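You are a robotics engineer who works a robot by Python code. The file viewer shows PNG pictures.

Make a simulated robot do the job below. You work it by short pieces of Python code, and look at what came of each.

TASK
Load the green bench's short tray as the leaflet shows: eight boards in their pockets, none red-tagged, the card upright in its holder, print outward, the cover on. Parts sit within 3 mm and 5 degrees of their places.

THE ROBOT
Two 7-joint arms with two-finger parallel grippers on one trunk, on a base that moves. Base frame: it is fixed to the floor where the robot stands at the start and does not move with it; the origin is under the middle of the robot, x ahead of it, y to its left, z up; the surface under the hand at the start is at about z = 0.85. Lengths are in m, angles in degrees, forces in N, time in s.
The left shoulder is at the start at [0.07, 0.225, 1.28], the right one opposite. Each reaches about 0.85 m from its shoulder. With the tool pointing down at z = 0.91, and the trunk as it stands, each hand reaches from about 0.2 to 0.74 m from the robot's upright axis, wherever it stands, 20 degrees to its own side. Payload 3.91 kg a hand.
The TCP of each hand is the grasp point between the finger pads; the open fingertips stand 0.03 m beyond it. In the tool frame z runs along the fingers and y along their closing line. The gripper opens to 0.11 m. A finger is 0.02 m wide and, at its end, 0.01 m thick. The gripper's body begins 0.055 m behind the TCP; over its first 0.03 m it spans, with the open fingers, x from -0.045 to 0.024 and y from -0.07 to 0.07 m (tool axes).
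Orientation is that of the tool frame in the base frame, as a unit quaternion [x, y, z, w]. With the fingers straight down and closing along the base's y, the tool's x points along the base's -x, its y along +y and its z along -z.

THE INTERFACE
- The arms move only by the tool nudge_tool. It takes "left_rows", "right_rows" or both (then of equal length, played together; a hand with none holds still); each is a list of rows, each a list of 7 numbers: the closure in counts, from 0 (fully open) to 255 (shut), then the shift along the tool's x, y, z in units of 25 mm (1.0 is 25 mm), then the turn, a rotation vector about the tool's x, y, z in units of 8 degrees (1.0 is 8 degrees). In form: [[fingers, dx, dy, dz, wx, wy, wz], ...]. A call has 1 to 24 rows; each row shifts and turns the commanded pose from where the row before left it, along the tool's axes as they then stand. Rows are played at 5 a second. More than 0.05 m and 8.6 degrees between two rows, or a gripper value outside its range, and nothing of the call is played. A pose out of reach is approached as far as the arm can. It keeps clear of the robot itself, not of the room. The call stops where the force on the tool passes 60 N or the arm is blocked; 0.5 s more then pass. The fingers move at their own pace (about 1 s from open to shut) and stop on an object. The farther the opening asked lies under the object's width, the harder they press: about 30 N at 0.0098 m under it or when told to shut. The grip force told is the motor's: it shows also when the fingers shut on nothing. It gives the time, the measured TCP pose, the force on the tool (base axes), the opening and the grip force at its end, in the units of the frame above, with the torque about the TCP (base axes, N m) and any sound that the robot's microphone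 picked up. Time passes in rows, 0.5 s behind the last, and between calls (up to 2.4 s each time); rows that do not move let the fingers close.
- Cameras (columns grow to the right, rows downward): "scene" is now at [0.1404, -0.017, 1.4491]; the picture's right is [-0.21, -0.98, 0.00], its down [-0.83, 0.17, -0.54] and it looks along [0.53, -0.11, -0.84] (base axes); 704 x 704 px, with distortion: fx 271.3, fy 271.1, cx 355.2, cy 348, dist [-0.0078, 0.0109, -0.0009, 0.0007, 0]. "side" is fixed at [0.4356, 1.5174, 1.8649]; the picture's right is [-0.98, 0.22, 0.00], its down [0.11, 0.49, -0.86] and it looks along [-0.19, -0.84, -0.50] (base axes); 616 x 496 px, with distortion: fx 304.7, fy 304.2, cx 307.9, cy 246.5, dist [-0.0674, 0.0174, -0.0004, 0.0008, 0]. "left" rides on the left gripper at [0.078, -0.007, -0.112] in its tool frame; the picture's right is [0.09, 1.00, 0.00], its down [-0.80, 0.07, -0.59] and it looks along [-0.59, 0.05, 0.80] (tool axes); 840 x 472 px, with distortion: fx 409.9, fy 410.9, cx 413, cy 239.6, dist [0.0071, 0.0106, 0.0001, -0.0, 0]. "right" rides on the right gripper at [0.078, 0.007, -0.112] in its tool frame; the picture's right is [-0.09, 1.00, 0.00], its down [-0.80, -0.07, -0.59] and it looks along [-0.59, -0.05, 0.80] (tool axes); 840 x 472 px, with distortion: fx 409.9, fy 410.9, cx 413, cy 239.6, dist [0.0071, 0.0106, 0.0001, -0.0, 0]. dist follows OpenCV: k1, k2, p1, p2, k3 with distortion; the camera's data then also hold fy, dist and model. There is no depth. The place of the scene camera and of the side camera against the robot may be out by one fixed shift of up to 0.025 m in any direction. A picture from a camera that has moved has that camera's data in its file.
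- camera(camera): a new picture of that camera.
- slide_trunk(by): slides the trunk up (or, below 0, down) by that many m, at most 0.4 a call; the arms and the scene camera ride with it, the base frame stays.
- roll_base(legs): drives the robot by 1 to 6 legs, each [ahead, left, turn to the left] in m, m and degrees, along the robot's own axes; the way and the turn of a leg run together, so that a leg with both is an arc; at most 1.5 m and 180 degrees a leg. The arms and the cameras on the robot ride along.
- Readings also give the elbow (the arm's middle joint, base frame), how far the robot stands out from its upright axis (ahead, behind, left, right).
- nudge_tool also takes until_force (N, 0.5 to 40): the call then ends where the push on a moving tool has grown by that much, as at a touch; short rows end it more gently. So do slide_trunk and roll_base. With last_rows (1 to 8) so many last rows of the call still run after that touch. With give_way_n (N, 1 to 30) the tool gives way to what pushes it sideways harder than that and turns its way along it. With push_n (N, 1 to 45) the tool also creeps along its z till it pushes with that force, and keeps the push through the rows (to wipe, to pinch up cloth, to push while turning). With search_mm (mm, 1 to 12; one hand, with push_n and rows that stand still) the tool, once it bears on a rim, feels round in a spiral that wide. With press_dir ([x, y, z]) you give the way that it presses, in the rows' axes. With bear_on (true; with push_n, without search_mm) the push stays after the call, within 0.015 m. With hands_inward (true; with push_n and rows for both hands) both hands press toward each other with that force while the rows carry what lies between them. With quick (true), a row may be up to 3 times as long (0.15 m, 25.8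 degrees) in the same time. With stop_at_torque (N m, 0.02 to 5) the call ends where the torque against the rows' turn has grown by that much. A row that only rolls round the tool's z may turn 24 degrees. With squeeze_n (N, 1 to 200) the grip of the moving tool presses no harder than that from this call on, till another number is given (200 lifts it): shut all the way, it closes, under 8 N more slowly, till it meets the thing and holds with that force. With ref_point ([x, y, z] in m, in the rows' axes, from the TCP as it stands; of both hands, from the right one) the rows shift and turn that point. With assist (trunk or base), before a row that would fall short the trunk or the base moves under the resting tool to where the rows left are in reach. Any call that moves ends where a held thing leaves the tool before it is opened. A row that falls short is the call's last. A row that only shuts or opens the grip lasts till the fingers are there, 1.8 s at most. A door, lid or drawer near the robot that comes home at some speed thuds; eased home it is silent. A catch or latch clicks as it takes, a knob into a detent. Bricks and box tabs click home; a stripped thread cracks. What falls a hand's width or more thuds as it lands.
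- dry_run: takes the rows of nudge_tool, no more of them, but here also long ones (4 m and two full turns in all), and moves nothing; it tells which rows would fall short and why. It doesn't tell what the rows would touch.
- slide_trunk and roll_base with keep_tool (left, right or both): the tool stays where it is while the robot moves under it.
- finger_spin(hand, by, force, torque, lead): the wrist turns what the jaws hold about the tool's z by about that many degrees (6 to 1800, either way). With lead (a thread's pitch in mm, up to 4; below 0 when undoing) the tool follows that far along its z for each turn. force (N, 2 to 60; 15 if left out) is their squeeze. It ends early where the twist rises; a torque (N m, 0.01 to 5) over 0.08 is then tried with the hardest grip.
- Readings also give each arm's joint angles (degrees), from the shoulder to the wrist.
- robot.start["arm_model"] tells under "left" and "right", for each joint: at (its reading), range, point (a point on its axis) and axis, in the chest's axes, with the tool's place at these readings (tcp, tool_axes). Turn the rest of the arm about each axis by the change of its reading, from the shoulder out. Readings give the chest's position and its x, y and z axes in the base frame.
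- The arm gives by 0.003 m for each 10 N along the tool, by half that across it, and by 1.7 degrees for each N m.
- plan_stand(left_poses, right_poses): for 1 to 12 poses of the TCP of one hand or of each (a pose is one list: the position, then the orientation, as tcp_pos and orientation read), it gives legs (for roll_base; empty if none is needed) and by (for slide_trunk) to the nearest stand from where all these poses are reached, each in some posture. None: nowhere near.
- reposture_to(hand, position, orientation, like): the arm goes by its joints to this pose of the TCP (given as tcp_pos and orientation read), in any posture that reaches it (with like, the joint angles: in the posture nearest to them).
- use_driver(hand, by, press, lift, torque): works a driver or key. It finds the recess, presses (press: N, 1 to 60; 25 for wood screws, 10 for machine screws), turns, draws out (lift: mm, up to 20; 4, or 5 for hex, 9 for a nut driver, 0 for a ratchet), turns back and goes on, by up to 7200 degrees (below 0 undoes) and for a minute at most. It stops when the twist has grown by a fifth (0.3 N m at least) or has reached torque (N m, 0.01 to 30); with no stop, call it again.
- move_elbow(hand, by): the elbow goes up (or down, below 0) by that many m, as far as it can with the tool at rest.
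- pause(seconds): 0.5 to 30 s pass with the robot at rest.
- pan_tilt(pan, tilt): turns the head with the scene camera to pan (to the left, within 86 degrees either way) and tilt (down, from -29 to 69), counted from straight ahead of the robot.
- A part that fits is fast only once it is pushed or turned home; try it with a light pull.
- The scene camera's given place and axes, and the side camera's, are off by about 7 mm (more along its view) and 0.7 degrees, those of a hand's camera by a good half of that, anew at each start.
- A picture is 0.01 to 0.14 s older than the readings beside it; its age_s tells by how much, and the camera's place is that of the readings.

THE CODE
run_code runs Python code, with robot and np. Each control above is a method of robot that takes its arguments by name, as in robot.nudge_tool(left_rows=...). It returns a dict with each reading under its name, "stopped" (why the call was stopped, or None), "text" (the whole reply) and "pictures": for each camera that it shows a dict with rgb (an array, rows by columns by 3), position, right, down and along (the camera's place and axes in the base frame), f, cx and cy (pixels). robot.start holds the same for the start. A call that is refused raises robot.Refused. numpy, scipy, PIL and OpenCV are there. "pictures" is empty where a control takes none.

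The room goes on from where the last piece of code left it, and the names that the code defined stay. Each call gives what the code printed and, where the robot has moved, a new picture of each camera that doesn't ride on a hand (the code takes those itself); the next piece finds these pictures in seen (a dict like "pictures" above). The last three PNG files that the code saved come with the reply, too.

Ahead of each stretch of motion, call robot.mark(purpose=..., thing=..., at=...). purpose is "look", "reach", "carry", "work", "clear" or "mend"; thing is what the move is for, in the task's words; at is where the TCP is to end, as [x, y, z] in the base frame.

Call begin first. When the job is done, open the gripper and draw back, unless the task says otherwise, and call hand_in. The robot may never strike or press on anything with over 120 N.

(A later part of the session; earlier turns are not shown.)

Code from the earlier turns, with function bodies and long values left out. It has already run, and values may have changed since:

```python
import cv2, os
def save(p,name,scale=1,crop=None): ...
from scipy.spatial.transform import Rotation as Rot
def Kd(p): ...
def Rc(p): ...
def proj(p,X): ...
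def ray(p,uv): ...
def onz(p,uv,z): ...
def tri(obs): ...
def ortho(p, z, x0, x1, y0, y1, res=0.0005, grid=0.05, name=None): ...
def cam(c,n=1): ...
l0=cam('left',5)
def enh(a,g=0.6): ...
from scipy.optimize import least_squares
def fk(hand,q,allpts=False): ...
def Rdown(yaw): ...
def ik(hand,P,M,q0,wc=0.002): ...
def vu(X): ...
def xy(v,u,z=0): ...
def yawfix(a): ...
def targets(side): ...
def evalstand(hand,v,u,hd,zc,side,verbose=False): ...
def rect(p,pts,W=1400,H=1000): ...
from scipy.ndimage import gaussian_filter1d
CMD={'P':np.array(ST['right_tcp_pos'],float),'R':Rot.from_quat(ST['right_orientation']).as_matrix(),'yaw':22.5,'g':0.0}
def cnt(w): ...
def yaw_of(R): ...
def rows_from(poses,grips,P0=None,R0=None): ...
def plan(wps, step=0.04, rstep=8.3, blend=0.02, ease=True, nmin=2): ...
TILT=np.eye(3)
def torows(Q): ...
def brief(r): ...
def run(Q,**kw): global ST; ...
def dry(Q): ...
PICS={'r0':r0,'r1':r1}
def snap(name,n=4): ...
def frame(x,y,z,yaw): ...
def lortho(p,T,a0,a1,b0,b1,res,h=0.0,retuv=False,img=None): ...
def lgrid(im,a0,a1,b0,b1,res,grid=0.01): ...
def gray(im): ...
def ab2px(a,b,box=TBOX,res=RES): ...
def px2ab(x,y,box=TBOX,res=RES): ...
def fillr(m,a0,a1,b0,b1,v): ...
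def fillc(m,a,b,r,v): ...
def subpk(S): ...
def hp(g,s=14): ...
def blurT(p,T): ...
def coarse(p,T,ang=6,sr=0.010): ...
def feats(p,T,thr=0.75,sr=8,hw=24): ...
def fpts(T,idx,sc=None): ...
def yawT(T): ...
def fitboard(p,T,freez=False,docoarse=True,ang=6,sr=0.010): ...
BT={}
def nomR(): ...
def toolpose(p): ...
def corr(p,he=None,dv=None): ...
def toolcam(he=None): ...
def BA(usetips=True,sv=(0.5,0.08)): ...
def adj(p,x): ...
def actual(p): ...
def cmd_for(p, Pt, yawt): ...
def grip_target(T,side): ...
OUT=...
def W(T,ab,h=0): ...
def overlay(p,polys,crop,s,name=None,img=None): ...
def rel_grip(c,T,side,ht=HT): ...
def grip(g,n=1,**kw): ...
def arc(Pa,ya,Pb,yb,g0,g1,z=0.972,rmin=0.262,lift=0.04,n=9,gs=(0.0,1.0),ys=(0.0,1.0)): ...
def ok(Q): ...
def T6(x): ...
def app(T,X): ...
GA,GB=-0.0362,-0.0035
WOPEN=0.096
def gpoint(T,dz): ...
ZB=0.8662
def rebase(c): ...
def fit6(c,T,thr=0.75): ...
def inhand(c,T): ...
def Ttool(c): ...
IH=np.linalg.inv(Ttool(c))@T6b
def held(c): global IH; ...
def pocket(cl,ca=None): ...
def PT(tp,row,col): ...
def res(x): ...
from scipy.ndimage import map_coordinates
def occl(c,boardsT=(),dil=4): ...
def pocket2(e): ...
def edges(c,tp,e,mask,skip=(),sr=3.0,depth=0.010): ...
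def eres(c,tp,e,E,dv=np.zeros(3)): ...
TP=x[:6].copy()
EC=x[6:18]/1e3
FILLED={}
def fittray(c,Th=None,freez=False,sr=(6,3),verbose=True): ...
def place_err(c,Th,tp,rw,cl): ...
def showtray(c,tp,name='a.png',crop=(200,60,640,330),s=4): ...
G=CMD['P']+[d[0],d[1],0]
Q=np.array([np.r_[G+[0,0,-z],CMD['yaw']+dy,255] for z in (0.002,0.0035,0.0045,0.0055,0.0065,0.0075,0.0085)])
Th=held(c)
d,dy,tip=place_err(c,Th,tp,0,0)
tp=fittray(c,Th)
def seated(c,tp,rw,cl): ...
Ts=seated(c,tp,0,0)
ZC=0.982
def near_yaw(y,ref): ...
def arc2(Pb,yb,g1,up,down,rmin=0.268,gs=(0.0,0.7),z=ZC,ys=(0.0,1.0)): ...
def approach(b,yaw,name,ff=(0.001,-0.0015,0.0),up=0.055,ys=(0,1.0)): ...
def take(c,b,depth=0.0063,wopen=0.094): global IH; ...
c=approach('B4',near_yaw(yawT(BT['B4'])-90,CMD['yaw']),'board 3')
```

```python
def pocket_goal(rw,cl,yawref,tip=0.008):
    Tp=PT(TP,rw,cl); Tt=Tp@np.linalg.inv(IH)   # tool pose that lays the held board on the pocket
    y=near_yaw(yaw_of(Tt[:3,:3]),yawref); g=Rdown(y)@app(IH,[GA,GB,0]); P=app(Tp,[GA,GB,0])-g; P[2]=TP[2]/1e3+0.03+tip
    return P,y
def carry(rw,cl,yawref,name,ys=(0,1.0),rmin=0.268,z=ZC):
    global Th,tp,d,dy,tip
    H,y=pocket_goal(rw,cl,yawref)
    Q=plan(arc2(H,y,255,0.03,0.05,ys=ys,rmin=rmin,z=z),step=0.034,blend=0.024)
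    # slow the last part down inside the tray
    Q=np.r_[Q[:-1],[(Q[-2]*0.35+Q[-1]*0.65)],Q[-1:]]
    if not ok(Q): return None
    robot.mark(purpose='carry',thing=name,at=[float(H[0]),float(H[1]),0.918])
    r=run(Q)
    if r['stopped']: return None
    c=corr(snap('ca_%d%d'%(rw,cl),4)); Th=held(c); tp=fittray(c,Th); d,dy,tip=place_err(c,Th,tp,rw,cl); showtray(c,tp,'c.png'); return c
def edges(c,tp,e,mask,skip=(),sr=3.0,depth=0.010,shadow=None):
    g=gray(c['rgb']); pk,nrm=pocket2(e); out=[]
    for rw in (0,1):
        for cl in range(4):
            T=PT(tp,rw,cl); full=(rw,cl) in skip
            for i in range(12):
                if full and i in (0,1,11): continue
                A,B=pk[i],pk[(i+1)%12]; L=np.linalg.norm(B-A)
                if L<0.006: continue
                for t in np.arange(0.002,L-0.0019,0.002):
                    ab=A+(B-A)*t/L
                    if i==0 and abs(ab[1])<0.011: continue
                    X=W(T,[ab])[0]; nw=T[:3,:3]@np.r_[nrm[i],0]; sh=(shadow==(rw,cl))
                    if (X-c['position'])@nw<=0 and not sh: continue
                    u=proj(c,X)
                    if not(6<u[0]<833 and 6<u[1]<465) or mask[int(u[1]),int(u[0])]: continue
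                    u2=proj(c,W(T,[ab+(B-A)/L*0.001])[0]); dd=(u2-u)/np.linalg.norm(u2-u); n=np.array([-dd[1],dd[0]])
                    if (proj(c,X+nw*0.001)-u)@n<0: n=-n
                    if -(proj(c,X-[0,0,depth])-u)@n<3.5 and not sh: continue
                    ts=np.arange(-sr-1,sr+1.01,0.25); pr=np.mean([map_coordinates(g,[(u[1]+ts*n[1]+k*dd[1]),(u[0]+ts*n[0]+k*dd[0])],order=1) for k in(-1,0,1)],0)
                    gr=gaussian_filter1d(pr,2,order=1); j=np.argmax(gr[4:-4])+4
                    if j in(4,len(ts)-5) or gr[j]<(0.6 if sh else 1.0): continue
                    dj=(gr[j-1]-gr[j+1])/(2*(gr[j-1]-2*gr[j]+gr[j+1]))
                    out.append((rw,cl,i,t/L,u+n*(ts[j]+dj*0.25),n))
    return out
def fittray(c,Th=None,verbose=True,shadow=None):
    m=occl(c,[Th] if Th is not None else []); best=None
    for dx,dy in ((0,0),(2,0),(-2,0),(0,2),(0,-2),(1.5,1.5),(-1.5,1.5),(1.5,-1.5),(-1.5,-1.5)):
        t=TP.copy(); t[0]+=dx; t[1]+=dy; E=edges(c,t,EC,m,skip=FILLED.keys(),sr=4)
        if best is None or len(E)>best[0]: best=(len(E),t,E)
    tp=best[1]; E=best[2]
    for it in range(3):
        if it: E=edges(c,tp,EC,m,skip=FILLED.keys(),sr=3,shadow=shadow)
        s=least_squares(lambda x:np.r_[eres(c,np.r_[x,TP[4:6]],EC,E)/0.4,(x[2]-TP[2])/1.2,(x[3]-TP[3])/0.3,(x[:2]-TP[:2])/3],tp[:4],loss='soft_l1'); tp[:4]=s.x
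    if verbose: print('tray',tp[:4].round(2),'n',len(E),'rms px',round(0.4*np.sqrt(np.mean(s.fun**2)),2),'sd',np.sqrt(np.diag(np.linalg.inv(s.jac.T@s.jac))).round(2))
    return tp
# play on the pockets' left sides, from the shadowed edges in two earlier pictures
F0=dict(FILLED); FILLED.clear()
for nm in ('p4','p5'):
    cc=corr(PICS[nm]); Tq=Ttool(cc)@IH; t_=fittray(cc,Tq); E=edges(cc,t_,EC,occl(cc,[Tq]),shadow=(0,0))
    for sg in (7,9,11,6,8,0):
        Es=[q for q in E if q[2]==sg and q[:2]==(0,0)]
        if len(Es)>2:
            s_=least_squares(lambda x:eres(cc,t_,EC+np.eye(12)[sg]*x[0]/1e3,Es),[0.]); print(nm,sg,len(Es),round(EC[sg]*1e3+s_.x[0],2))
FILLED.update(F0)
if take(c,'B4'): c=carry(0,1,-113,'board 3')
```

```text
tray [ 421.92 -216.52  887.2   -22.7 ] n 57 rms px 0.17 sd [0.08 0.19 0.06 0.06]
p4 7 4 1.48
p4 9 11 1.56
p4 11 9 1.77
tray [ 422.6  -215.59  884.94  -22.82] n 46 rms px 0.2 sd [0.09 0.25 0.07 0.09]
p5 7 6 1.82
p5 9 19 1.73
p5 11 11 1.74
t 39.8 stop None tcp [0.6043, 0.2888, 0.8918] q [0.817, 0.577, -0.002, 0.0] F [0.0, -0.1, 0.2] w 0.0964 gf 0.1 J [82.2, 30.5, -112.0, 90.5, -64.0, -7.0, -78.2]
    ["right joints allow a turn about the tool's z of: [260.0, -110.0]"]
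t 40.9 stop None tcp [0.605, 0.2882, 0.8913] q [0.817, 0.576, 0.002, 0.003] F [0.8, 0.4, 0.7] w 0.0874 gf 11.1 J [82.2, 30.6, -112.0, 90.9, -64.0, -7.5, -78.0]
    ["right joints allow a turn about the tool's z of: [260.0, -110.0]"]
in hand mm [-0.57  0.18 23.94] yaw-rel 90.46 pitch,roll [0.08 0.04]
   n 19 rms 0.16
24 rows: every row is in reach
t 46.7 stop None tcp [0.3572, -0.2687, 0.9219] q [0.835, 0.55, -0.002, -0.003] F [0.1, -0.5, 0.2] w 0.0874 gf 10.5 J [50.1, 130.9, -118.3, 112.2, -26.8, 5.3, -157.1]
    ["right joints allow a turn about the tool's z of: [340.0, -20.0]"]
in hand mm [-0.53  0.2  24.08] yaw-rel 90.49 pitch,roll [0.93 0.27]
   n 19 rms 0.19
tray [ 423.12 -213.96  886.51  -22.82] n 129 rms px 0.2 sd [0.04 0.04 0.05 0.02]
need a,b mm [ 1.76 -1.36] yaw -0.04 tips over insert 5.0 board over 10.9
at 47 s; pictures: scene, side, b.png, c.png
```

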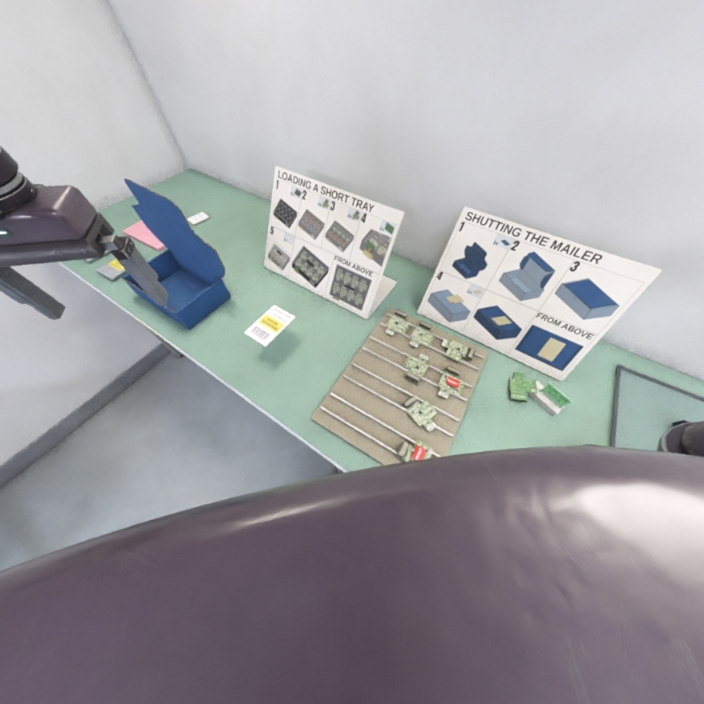

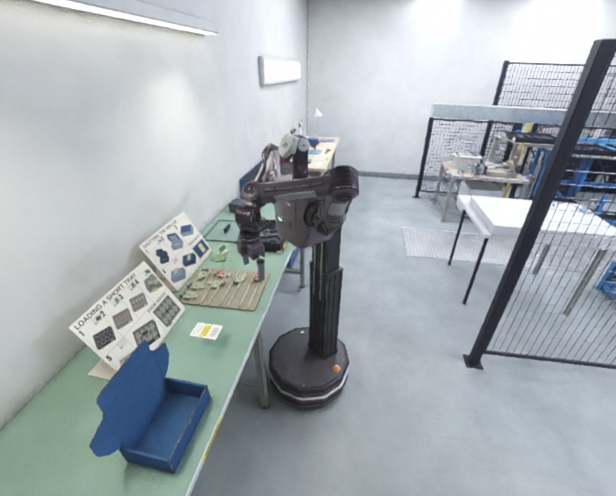

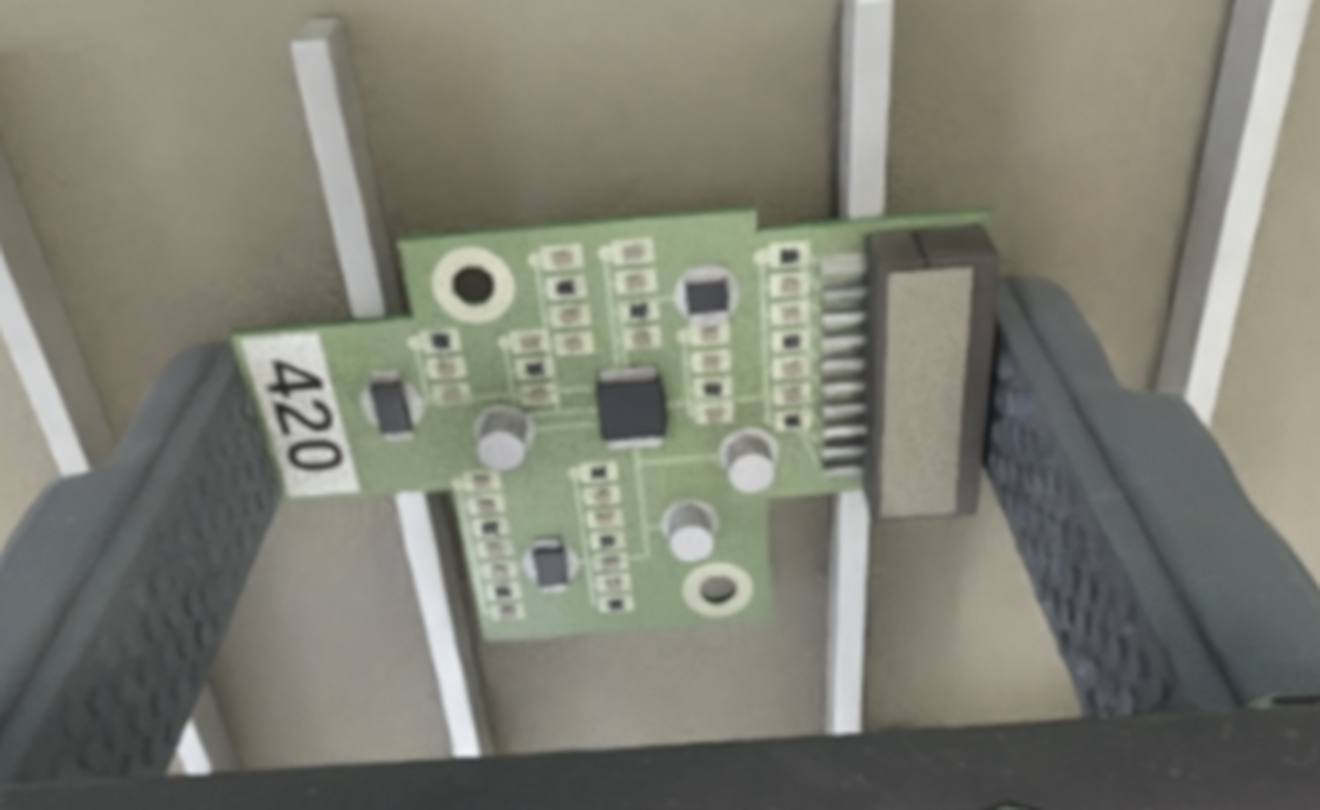

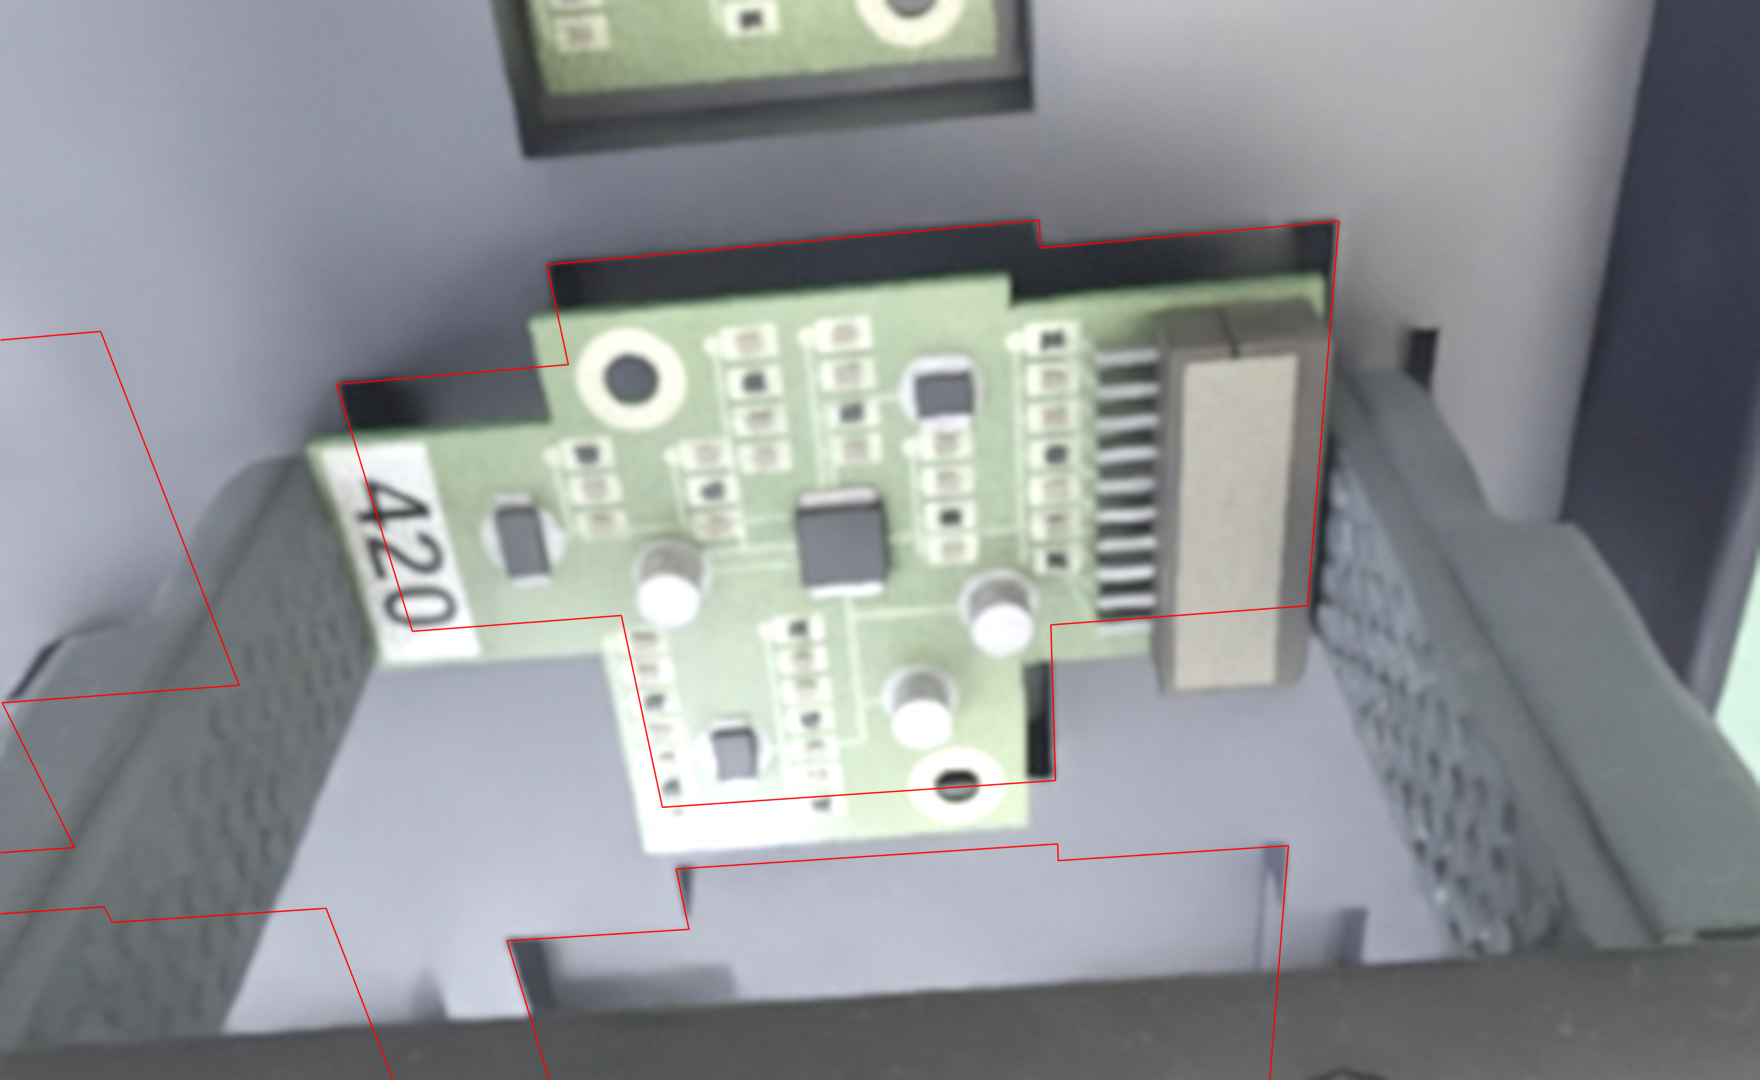

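```python
def rebase(c,gain=0.5):
    Rm=Rot.from_matrix([c['Rt'],Rot.from_quat(c['quat']).as_matrix()]).mean().as_matrix()
    CMD['P']=c['P'].copy(); CMD['yaw']=CMD['yaw']+yawfix(yaw_of(c['Rt'])-CMD['yaw']); R0=Rdown(CMD['yaw'])@TILT
    CMD['R']=Rot.from_rotvec(gain*Rot.from_matrix(Rm@R0.T).as_rotvec()).as_matrix()@R0
def place_err(c,Th,tp,rw,cl):
    Tp=PT(tp,rw,cl)@frame(-0.0001,0,0,0)
    d=app(Tp,[GA,GB,0])-app(Th,[GA,GB,0]); dy=yawfix(yawT(Tp)-yawT(Th)); tip=c['P'][2]-0.03-tp[2]/1e3
    print('need a,b mm',(Tp[:3,:3].T@d*1e3)[:2].round(2),'yaw',round(dy,2),'tips over insert',round(tip*1e3,1),'board over',round(-d[2]*1e3,1))
    return d,dy,tip
def lower(c,rw,cl,gain=0.5):
    global Th,tp,d,dy,tip
    rebase(c,gain); G=CMD['P']+[d[0],d[1],0]; dz=max(tip-0.0018,0)
    Q=np.array([np.r_[CMD['P']*(1-k)+G*k+[0,0,-dz*f],CMD['yaw']+dy*k,255] for k,f in ((0.7,0.4),(1,0.8),(1,1))])
    r=run(Q,until_force=4)
    c=corr(snap('lo_%d%d'%(rw,cl),4)); Th=held(c); tp=fittray(c,Th,shadow=(rw,cl)); d,dy,tip=place_err(c,Th,tp,rw,cl); return c
def good(): return np.abs(PT(tp,0,0)[:3,:3].T@d)[:2].max()+abs(np.radians(dy))*0.04<0.00095 and tip<0.004
def release(rw,cl,name):
    robot.mark(purpose='clear',thing=name,at=[float(x) for x in CMD['P']])
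    r=grip(cnt(0.093)); c=corr(snap('re_%d%d'%(rw,cl),4)); FILLED[(rw,cl)]=None; tp=fittray(c); FILLED[(rw,cl)]=seated(c,tp,rw,cl); save(c,'b.png',3,(200,60,640,330)); rebase(c,0.3); return c
c=lower(c,0,1)
if good(): c=release(0,1,'board 3')
```

```text
t 47.7 stop None tcp [0.361, -0.2716, 0.9192] q [0.835, 0.55, 0.002, -0.002] F [0.4, 0.3, -0.1] w 0.0874 gf 11.2 J [47.2, 129.3, -118.1, 111.5, -23.5, 6.3, -155.8]
    ["right joints allow a turn about the tool's z of: [340.0, -20.0]"]
in hand mm [-0.53  0.19 24.1 ] yaw-rel 90.49 pitch,roll [0.49 0.49]
   n 19 rms 0.18
tray [ 422.37 -215.46  885.64  -22.8 ] n 160 rms px 0.23 sd [0.04 0.03 0.05 0.01]
need a,b mm [-0.87  0.31] yaw 0.06 tips over insert 3.0 board over 8.9
t 48.5 stop None tcp [0.3588, -0.2702, 0.9188] q [0.835, 0.55, 0.001, -0.003] F [0.1, 0.1, -0.1] w 0.0932 gf 0.1 J [47.2, 129.1, -118.2, 111.4, -23.5, 6.2, -155.7]
    ["right joints allow a turn about the tool's z of: [340.0, -20.0]"]
tray [ 421.74 -214.45  885.86  -22.91] n 159 rms px 0.15 sd [0.03 0.04 0.05 0.02]
seat (0, 1) a,b,z mm [ 0.66  0.27 -9.97] yaw,pitch,roll [ 0.    0.51 -0.13] n 17 0.17
at 49 s; pictures: scene, side, b.png
```

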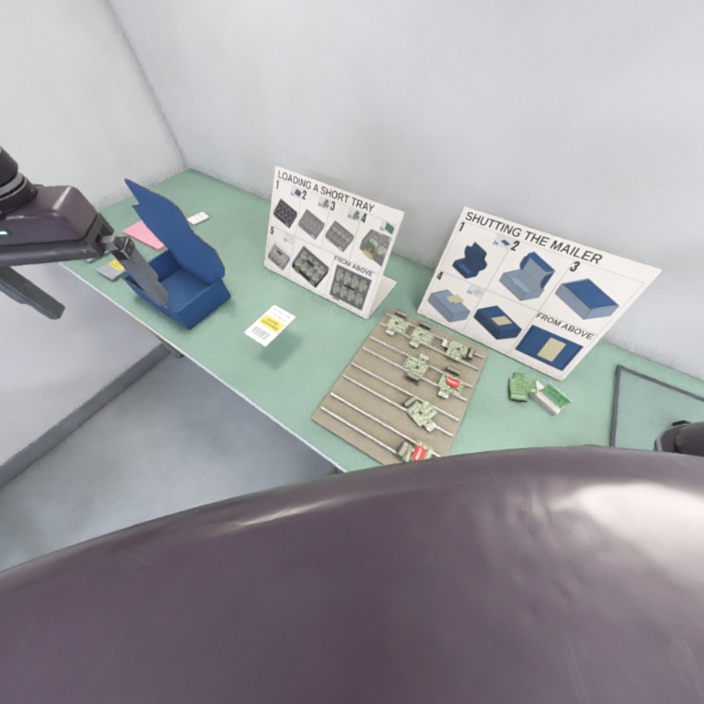

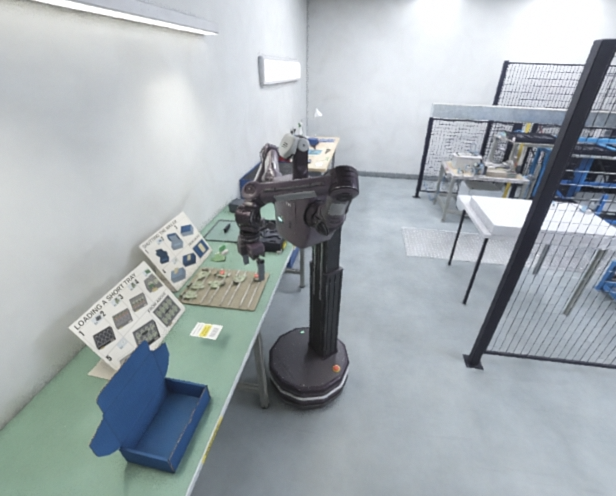

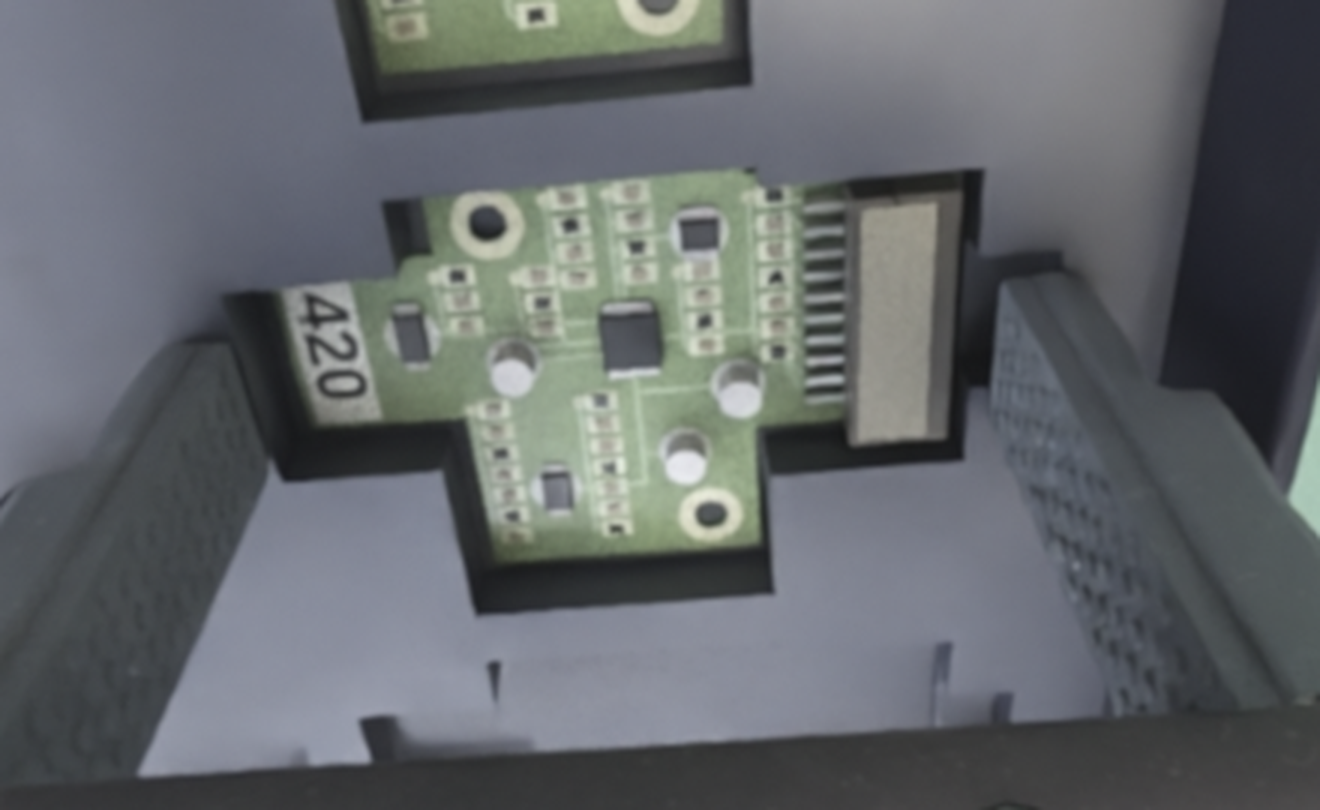

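```python
def foot(T,w=0.096,gb=GB,t=0.011):
    return [W(T,[(GA+sg*w/2,gb-0.0105),(GA+sg*w/2,gb+0.0105),(GA+sg*(w/2+t),gb+0.0105),(GA+sg*(w/2+t),gb-0.0105)],-0.0016) for sg in(-1,1)]
def drawon(im,T,box,res,polys,col=(255,0,0)):
    iT=np.linalg.inv(T)
    for X in polys:
        L=app(iT,X); pts=np.c_[(box[3]-L[:,1])/res,(box[1]-L[:,0])/res]; cv2.polylines(im,[(pts*16).round().astype(np.int32)],True,col,1,cv2.LINE_AA,4)
    return im
cB=corr(PICS['ap_B4']); 
T7,F,e=fitboard(cB,frame(0.750,0.156,ZB,-19),ang=3,sr=0.008); print('B7',None if T7 is None else (T7[:3,3],yawT(T7),len(F),e))
T6_,F,e=fitboard(cB,BT['B6'],ang=3,sr=0.008); print('B6',T6_[:3,3],yawT(T6_),len(F),e); BT['B6']=T6_
l0c=adj(l0,np.zeros(6))
for b,T0 in (('B6',BT['B6']),('B7',frame(0.750,0.156,ZB,-19)),('B8',BT['B8'])):
    T_,F,e=fitboard(l0c,T0,ang=4.5,sr=0.01); print('l0',b,None if T_ is None else (T_[:3,3].round(4),round(yawT(T_),1),len(F),round(e,2)))
    if b=='B6': d6=BT['B6'][:3,3]-T_[:3,3]
    if b=='B7': BT['B7']=T_.copy(); BT['B7'][:3,3]+=d6; print(BT['B7'][:3,3])
TR=frame(0,0,ZB-0.0016,-19); box=(0.30,0.72,0.20,0.53)
for nm,fn in (('r1','a.png'),('h1','b.png')):
    im=lortho(corr(PICS[nm]),TR,*box,0.0003)
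    for b in ('B3','B5','B6','B7','B8'): drawon(im,TR,box,0.0003,foot(BT[b])); drawon(im,TR,box,0.0003,[W(BT[b],OUT)],(0,0,255))
    save(lgrid(im,*box,0.0003,0.02),fn)
```

```text
B7 (array([0.75382122, 0.15650627, 0.8662    ]), np.float64(-22.83622033631989), 7, np.float64(0.15818462221596655))
B6 [0.78293604 0.23069821 0.8662    ] -19.544565776942036 15 0.29163315107727183
l0 B6 (array([0.7852, 0.2322, 0.8662]), np.float64(-19.3), 16, np.float64(0.32))
l0 B7 (array([0.7558, 0.1573, 0.8662]), np.float64(-21.7), 18, np.float64(0.35))
[0.7535453  0.15582724 0.8662    ]
l0 B8 (array([0.6837, 0.0283, 0.8662]), np.float64(-109.2), 14, np.float64(0.32))
at 49 s; pictures: a.png, b.png
```

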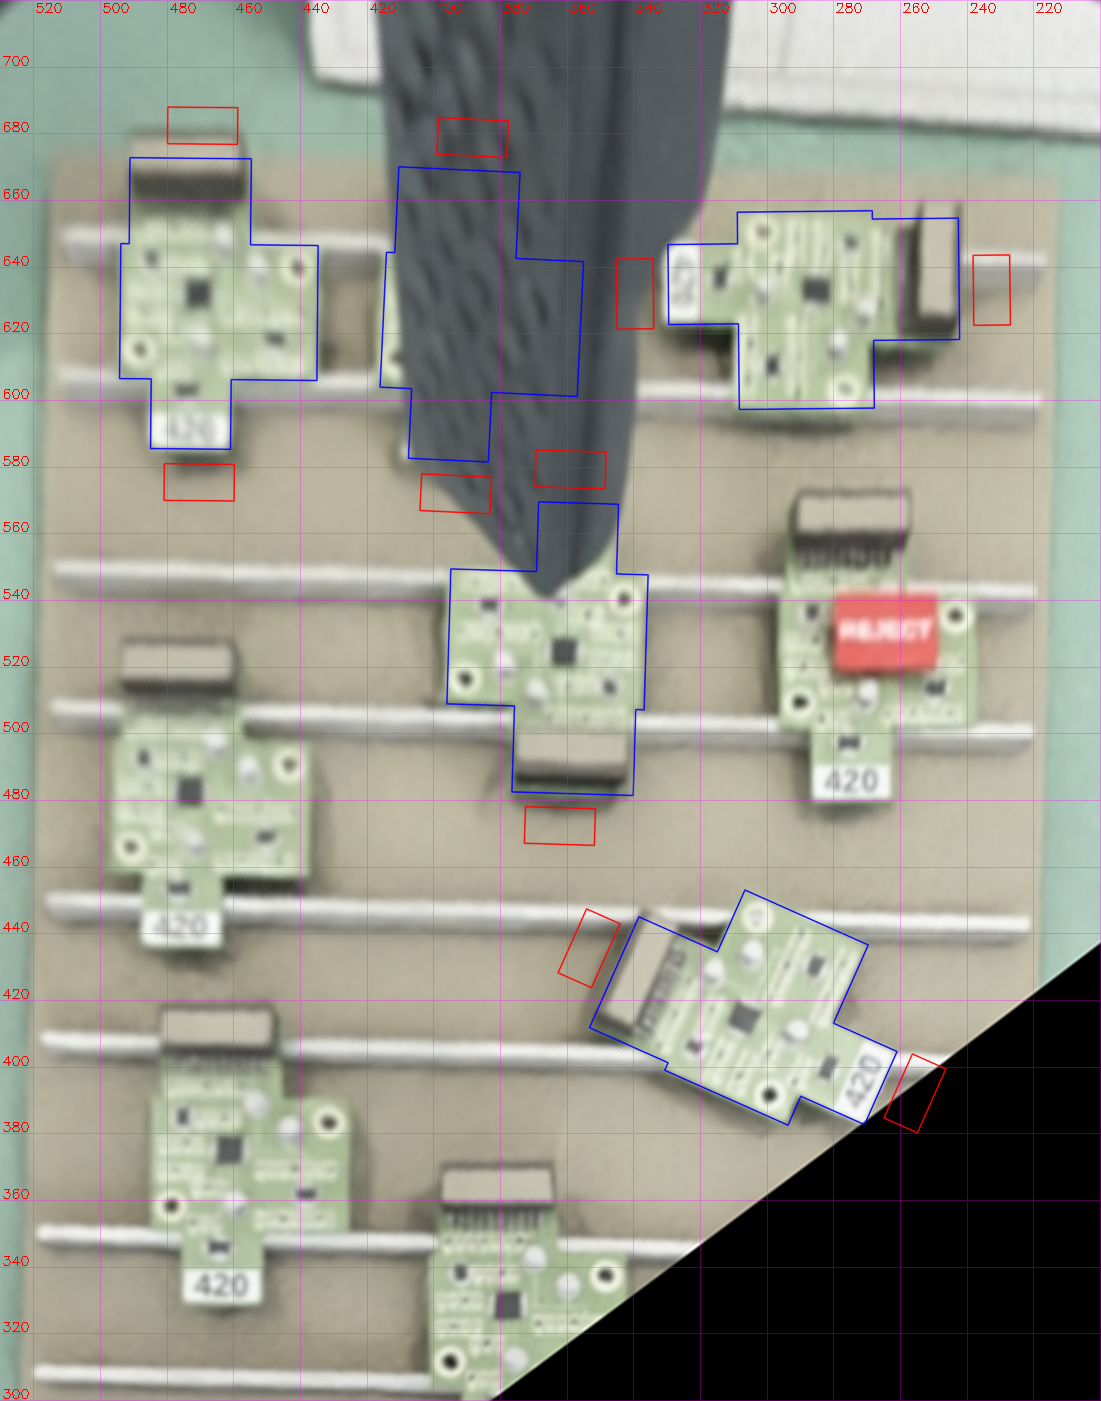

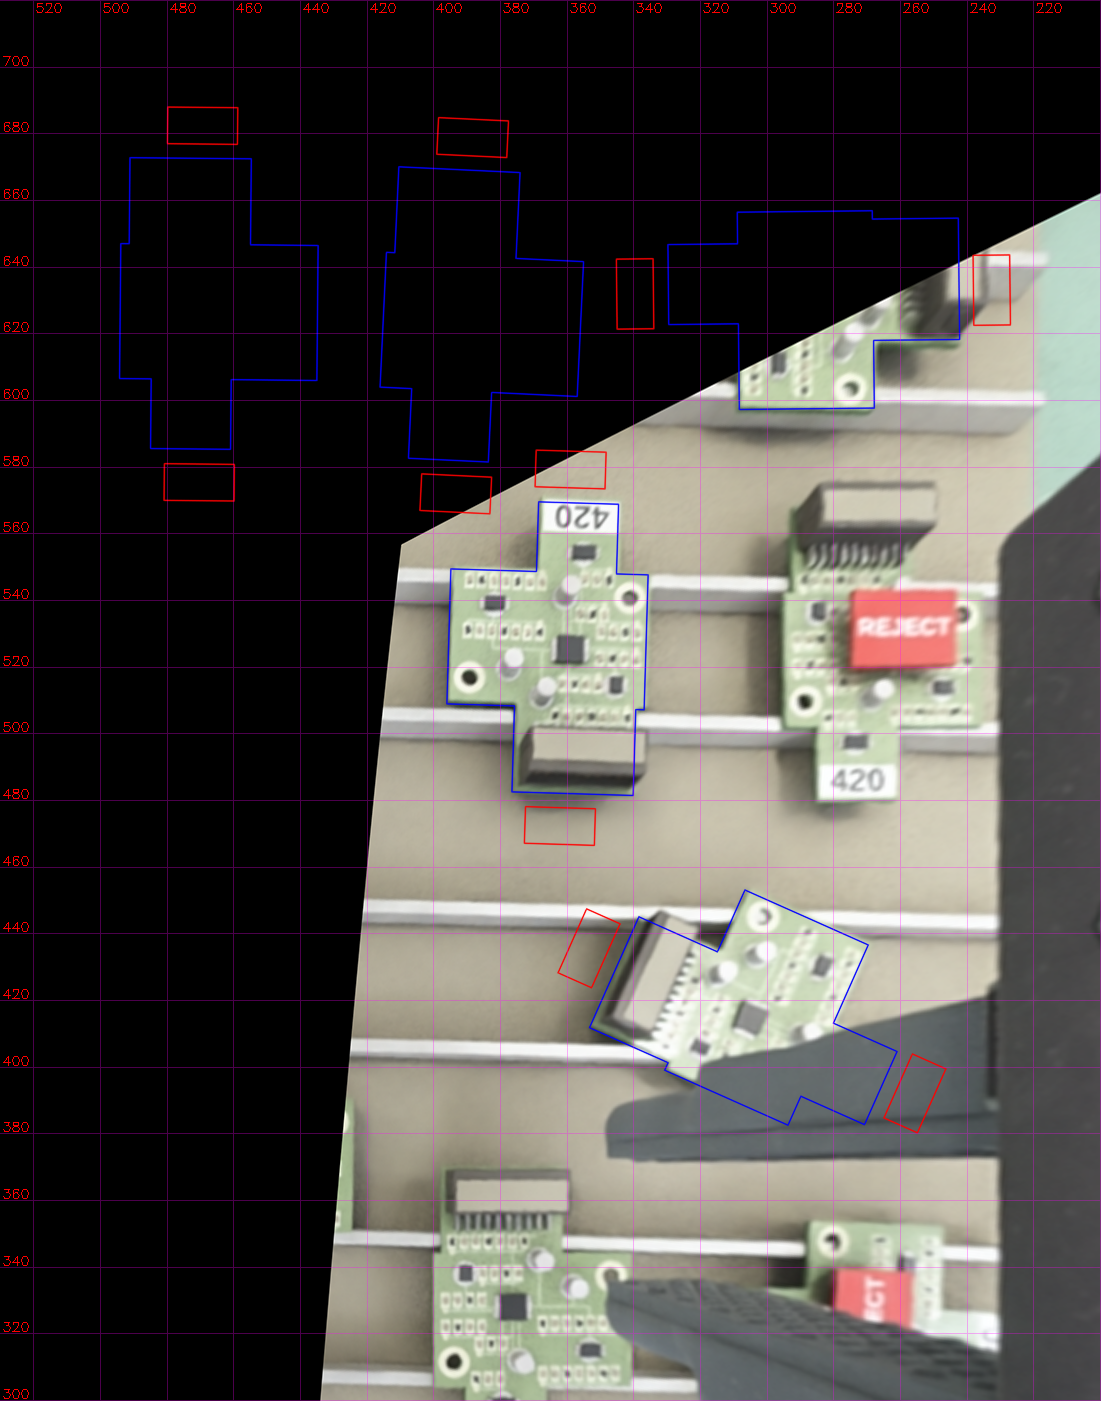

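```python
GBS={'B3':0.0038,'B8':-0.0095}; CURB=None
def gpoint(T,dz): P=app(T,[GA,GBS.get(CURB,GB),0]); P[2]=T[2,3]+dz+0.03; return P
CURB='B3'
c=approach('B3',near_yaw(yawT(BT['B3'])-90,-60),'board 4',ff=(0,0,0),ys=(0.25,1.0))
def showfoot(c,b,name='b.png',w=0.096):
    T=BT[b]@frame(0,0,-0.0016,0); box=(-0.11,0.04,-0.055,0.04); im=lortho(c,T,*box,0.00015)
    drawon(im,T,box,0.00015,foot(BT[b],w,GBS.get(b,GB))); save(np.rot90(im,-1).copy(),name)
if c: showfoot(c,'B3')
```

```text
17 rows: every row is in reach
t 52.4 stop None tcp [0.4859, 0.1569, 0.9115] q [0.365, 0.931, -0.001, 0.001] F [0.2, 0.1, -0.7] w 0.0965 gf 0.1 J [65.1, 61.0, -97.5, 125.6, -72.2, -26.8, -143.5]
    ["right joints allow a turn about the tool's z of: [320.0, -30.0]"]
B3 [0.5129 0.182  0.8648] 46.86 19 0.2 off [-0.6  0.9 -0.4] yaw off -0.31
at 52 s; pictures: scene, side, a.png, b.png
```

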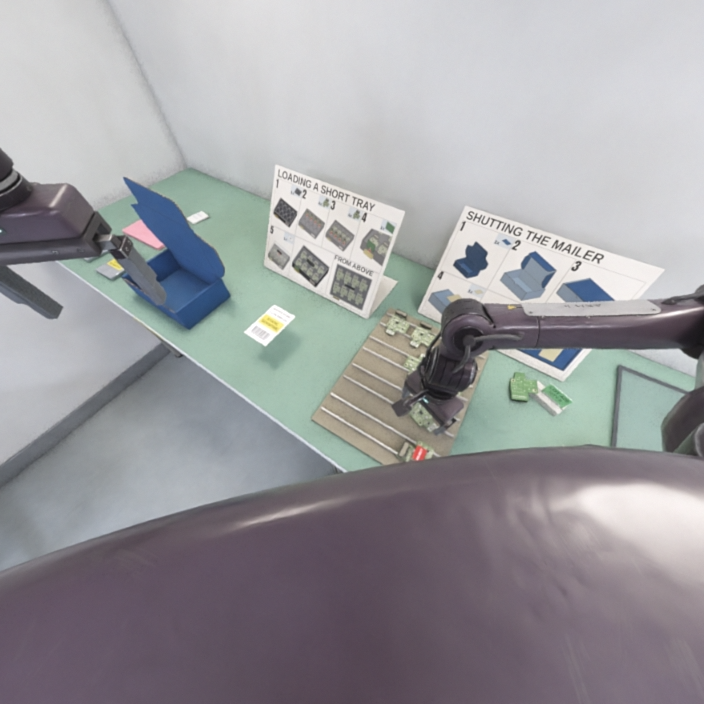

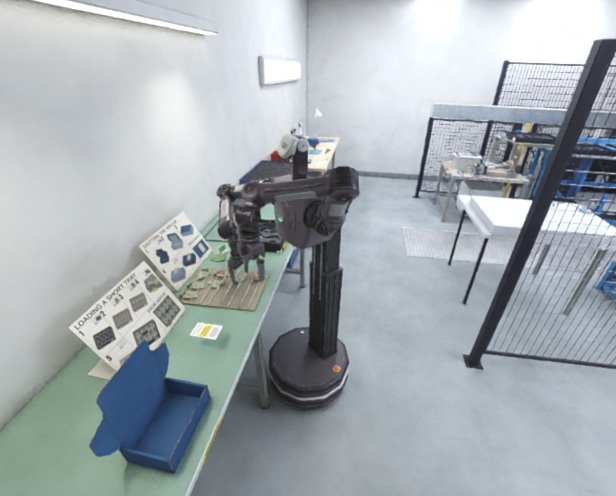

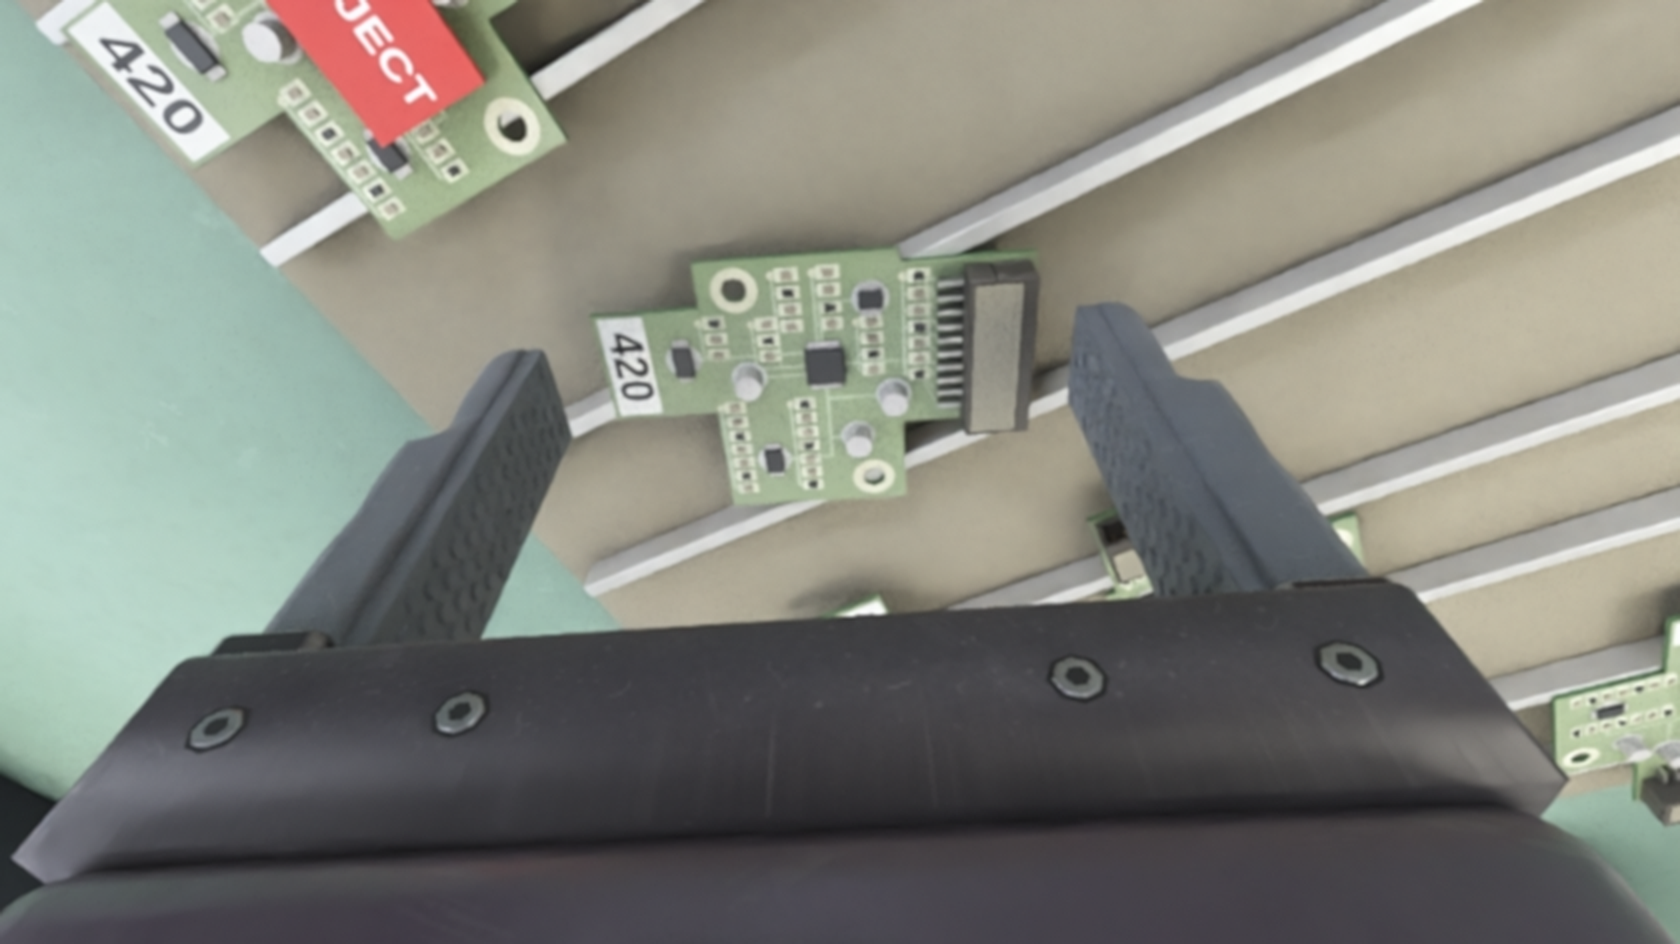

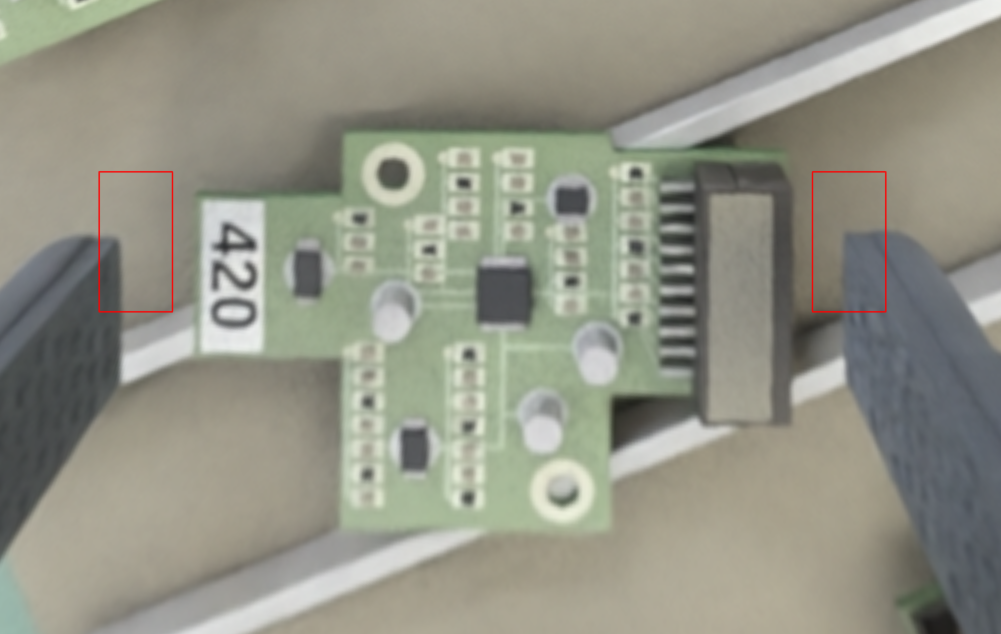

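```python
GBS['B3']=0.0032
if take(c,'B3'):
    c=carry(0,2,-113,'board 4',ys=(0,0.6))
    if c:
        c=lower(c,0,2,0.3)
        if good(): c=release(0,2,'board 4')
```

```text
t 53.7 stop None tcp [0.4849, 0.1574, 0.8911] q [0.369, 0.929, -0.001, 0.001] F [-0.6, -0.8, 0.0] w 0.0965 gf 0.0 J [62.7, 59.9, -98.5, 122.7, -68.9, -28.7, -145.8]
    ["right joints allow a turn about the tool's z of: [320.0, -30.0]"]
t 55.6 stop None tcp [0.485, 0.1565, 0.8919] q [0.369, 0.929, -0.002, 0.0] F [0.0, -0.6, 0.0] w 0.0871 gf 10.8 J [62.6, 60.1, -98.5, 122.7, -68.8, -28.5, -146.0]
    ["right joints allow a turn about the tool's z of: [320.0, -30.0]"]
in hand mm [-7.41  0.15 24.26] yaw-rel 90.32 pitch,roll [ 0.   -0.06]
   n 19 rms 0.21
23 rows: every row is in reach
t 61.3 stop None tcp [0.3348, -0.3314, 0.9264] q [0.835, 0.551, 0.003, -0.002] F [-0.5, 0.0, 0.7] w 0.0871 gf 10.9 J [38.1, 125.9, -121.0, 101.9, -11.7, 16.1, -155.6]
    ["right joints allow a turn about the tool's z of: [350.0, -30.0]"]
in hand mm [-7.34  0.15 24.45] yaw-rel 90.25 pitch,roll [-0.01  0.43]
   n 15 rms 0.19
tray [ 421.97 -215.53  885.2   -22.86] n 131 rms px 0.18 sd [0.05 0.05 0.05 0.02]
need a,b mm [-2.1  -0.39] yaw 0.07 tips over insert 8.6 board over 14.1
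t 62.2 stop None tcp [0.3329, -0.3329, 0.9188] q [0.835, 0.55, 0.002, -0.003] F [0.7, -0.4, 0.6] w 0.0871 gf 11.2 J [38.8, 124.7, -122.6, 101.2, -10.7, 15.7, -155.4]
    ["right joints allow a turn about the tool's z of: [350.0, -30.0]"]
in hand mm [-7.33  0.15 24.48] yaw-rel 90.26 pitch,roll [0.18 0.52]
   n 15 rms 0.17
tray [ 421.08 -216.29  885.83  -22.78] n 157 rms px 0.33 sd [0.05 0.04 0.06 0.02]
need a,b mm [0.2  1.02] yaw 0.12 tips over insert 0.9 board over 6.4
at 62 s; pictures: scene, side, b.png, c.png
```

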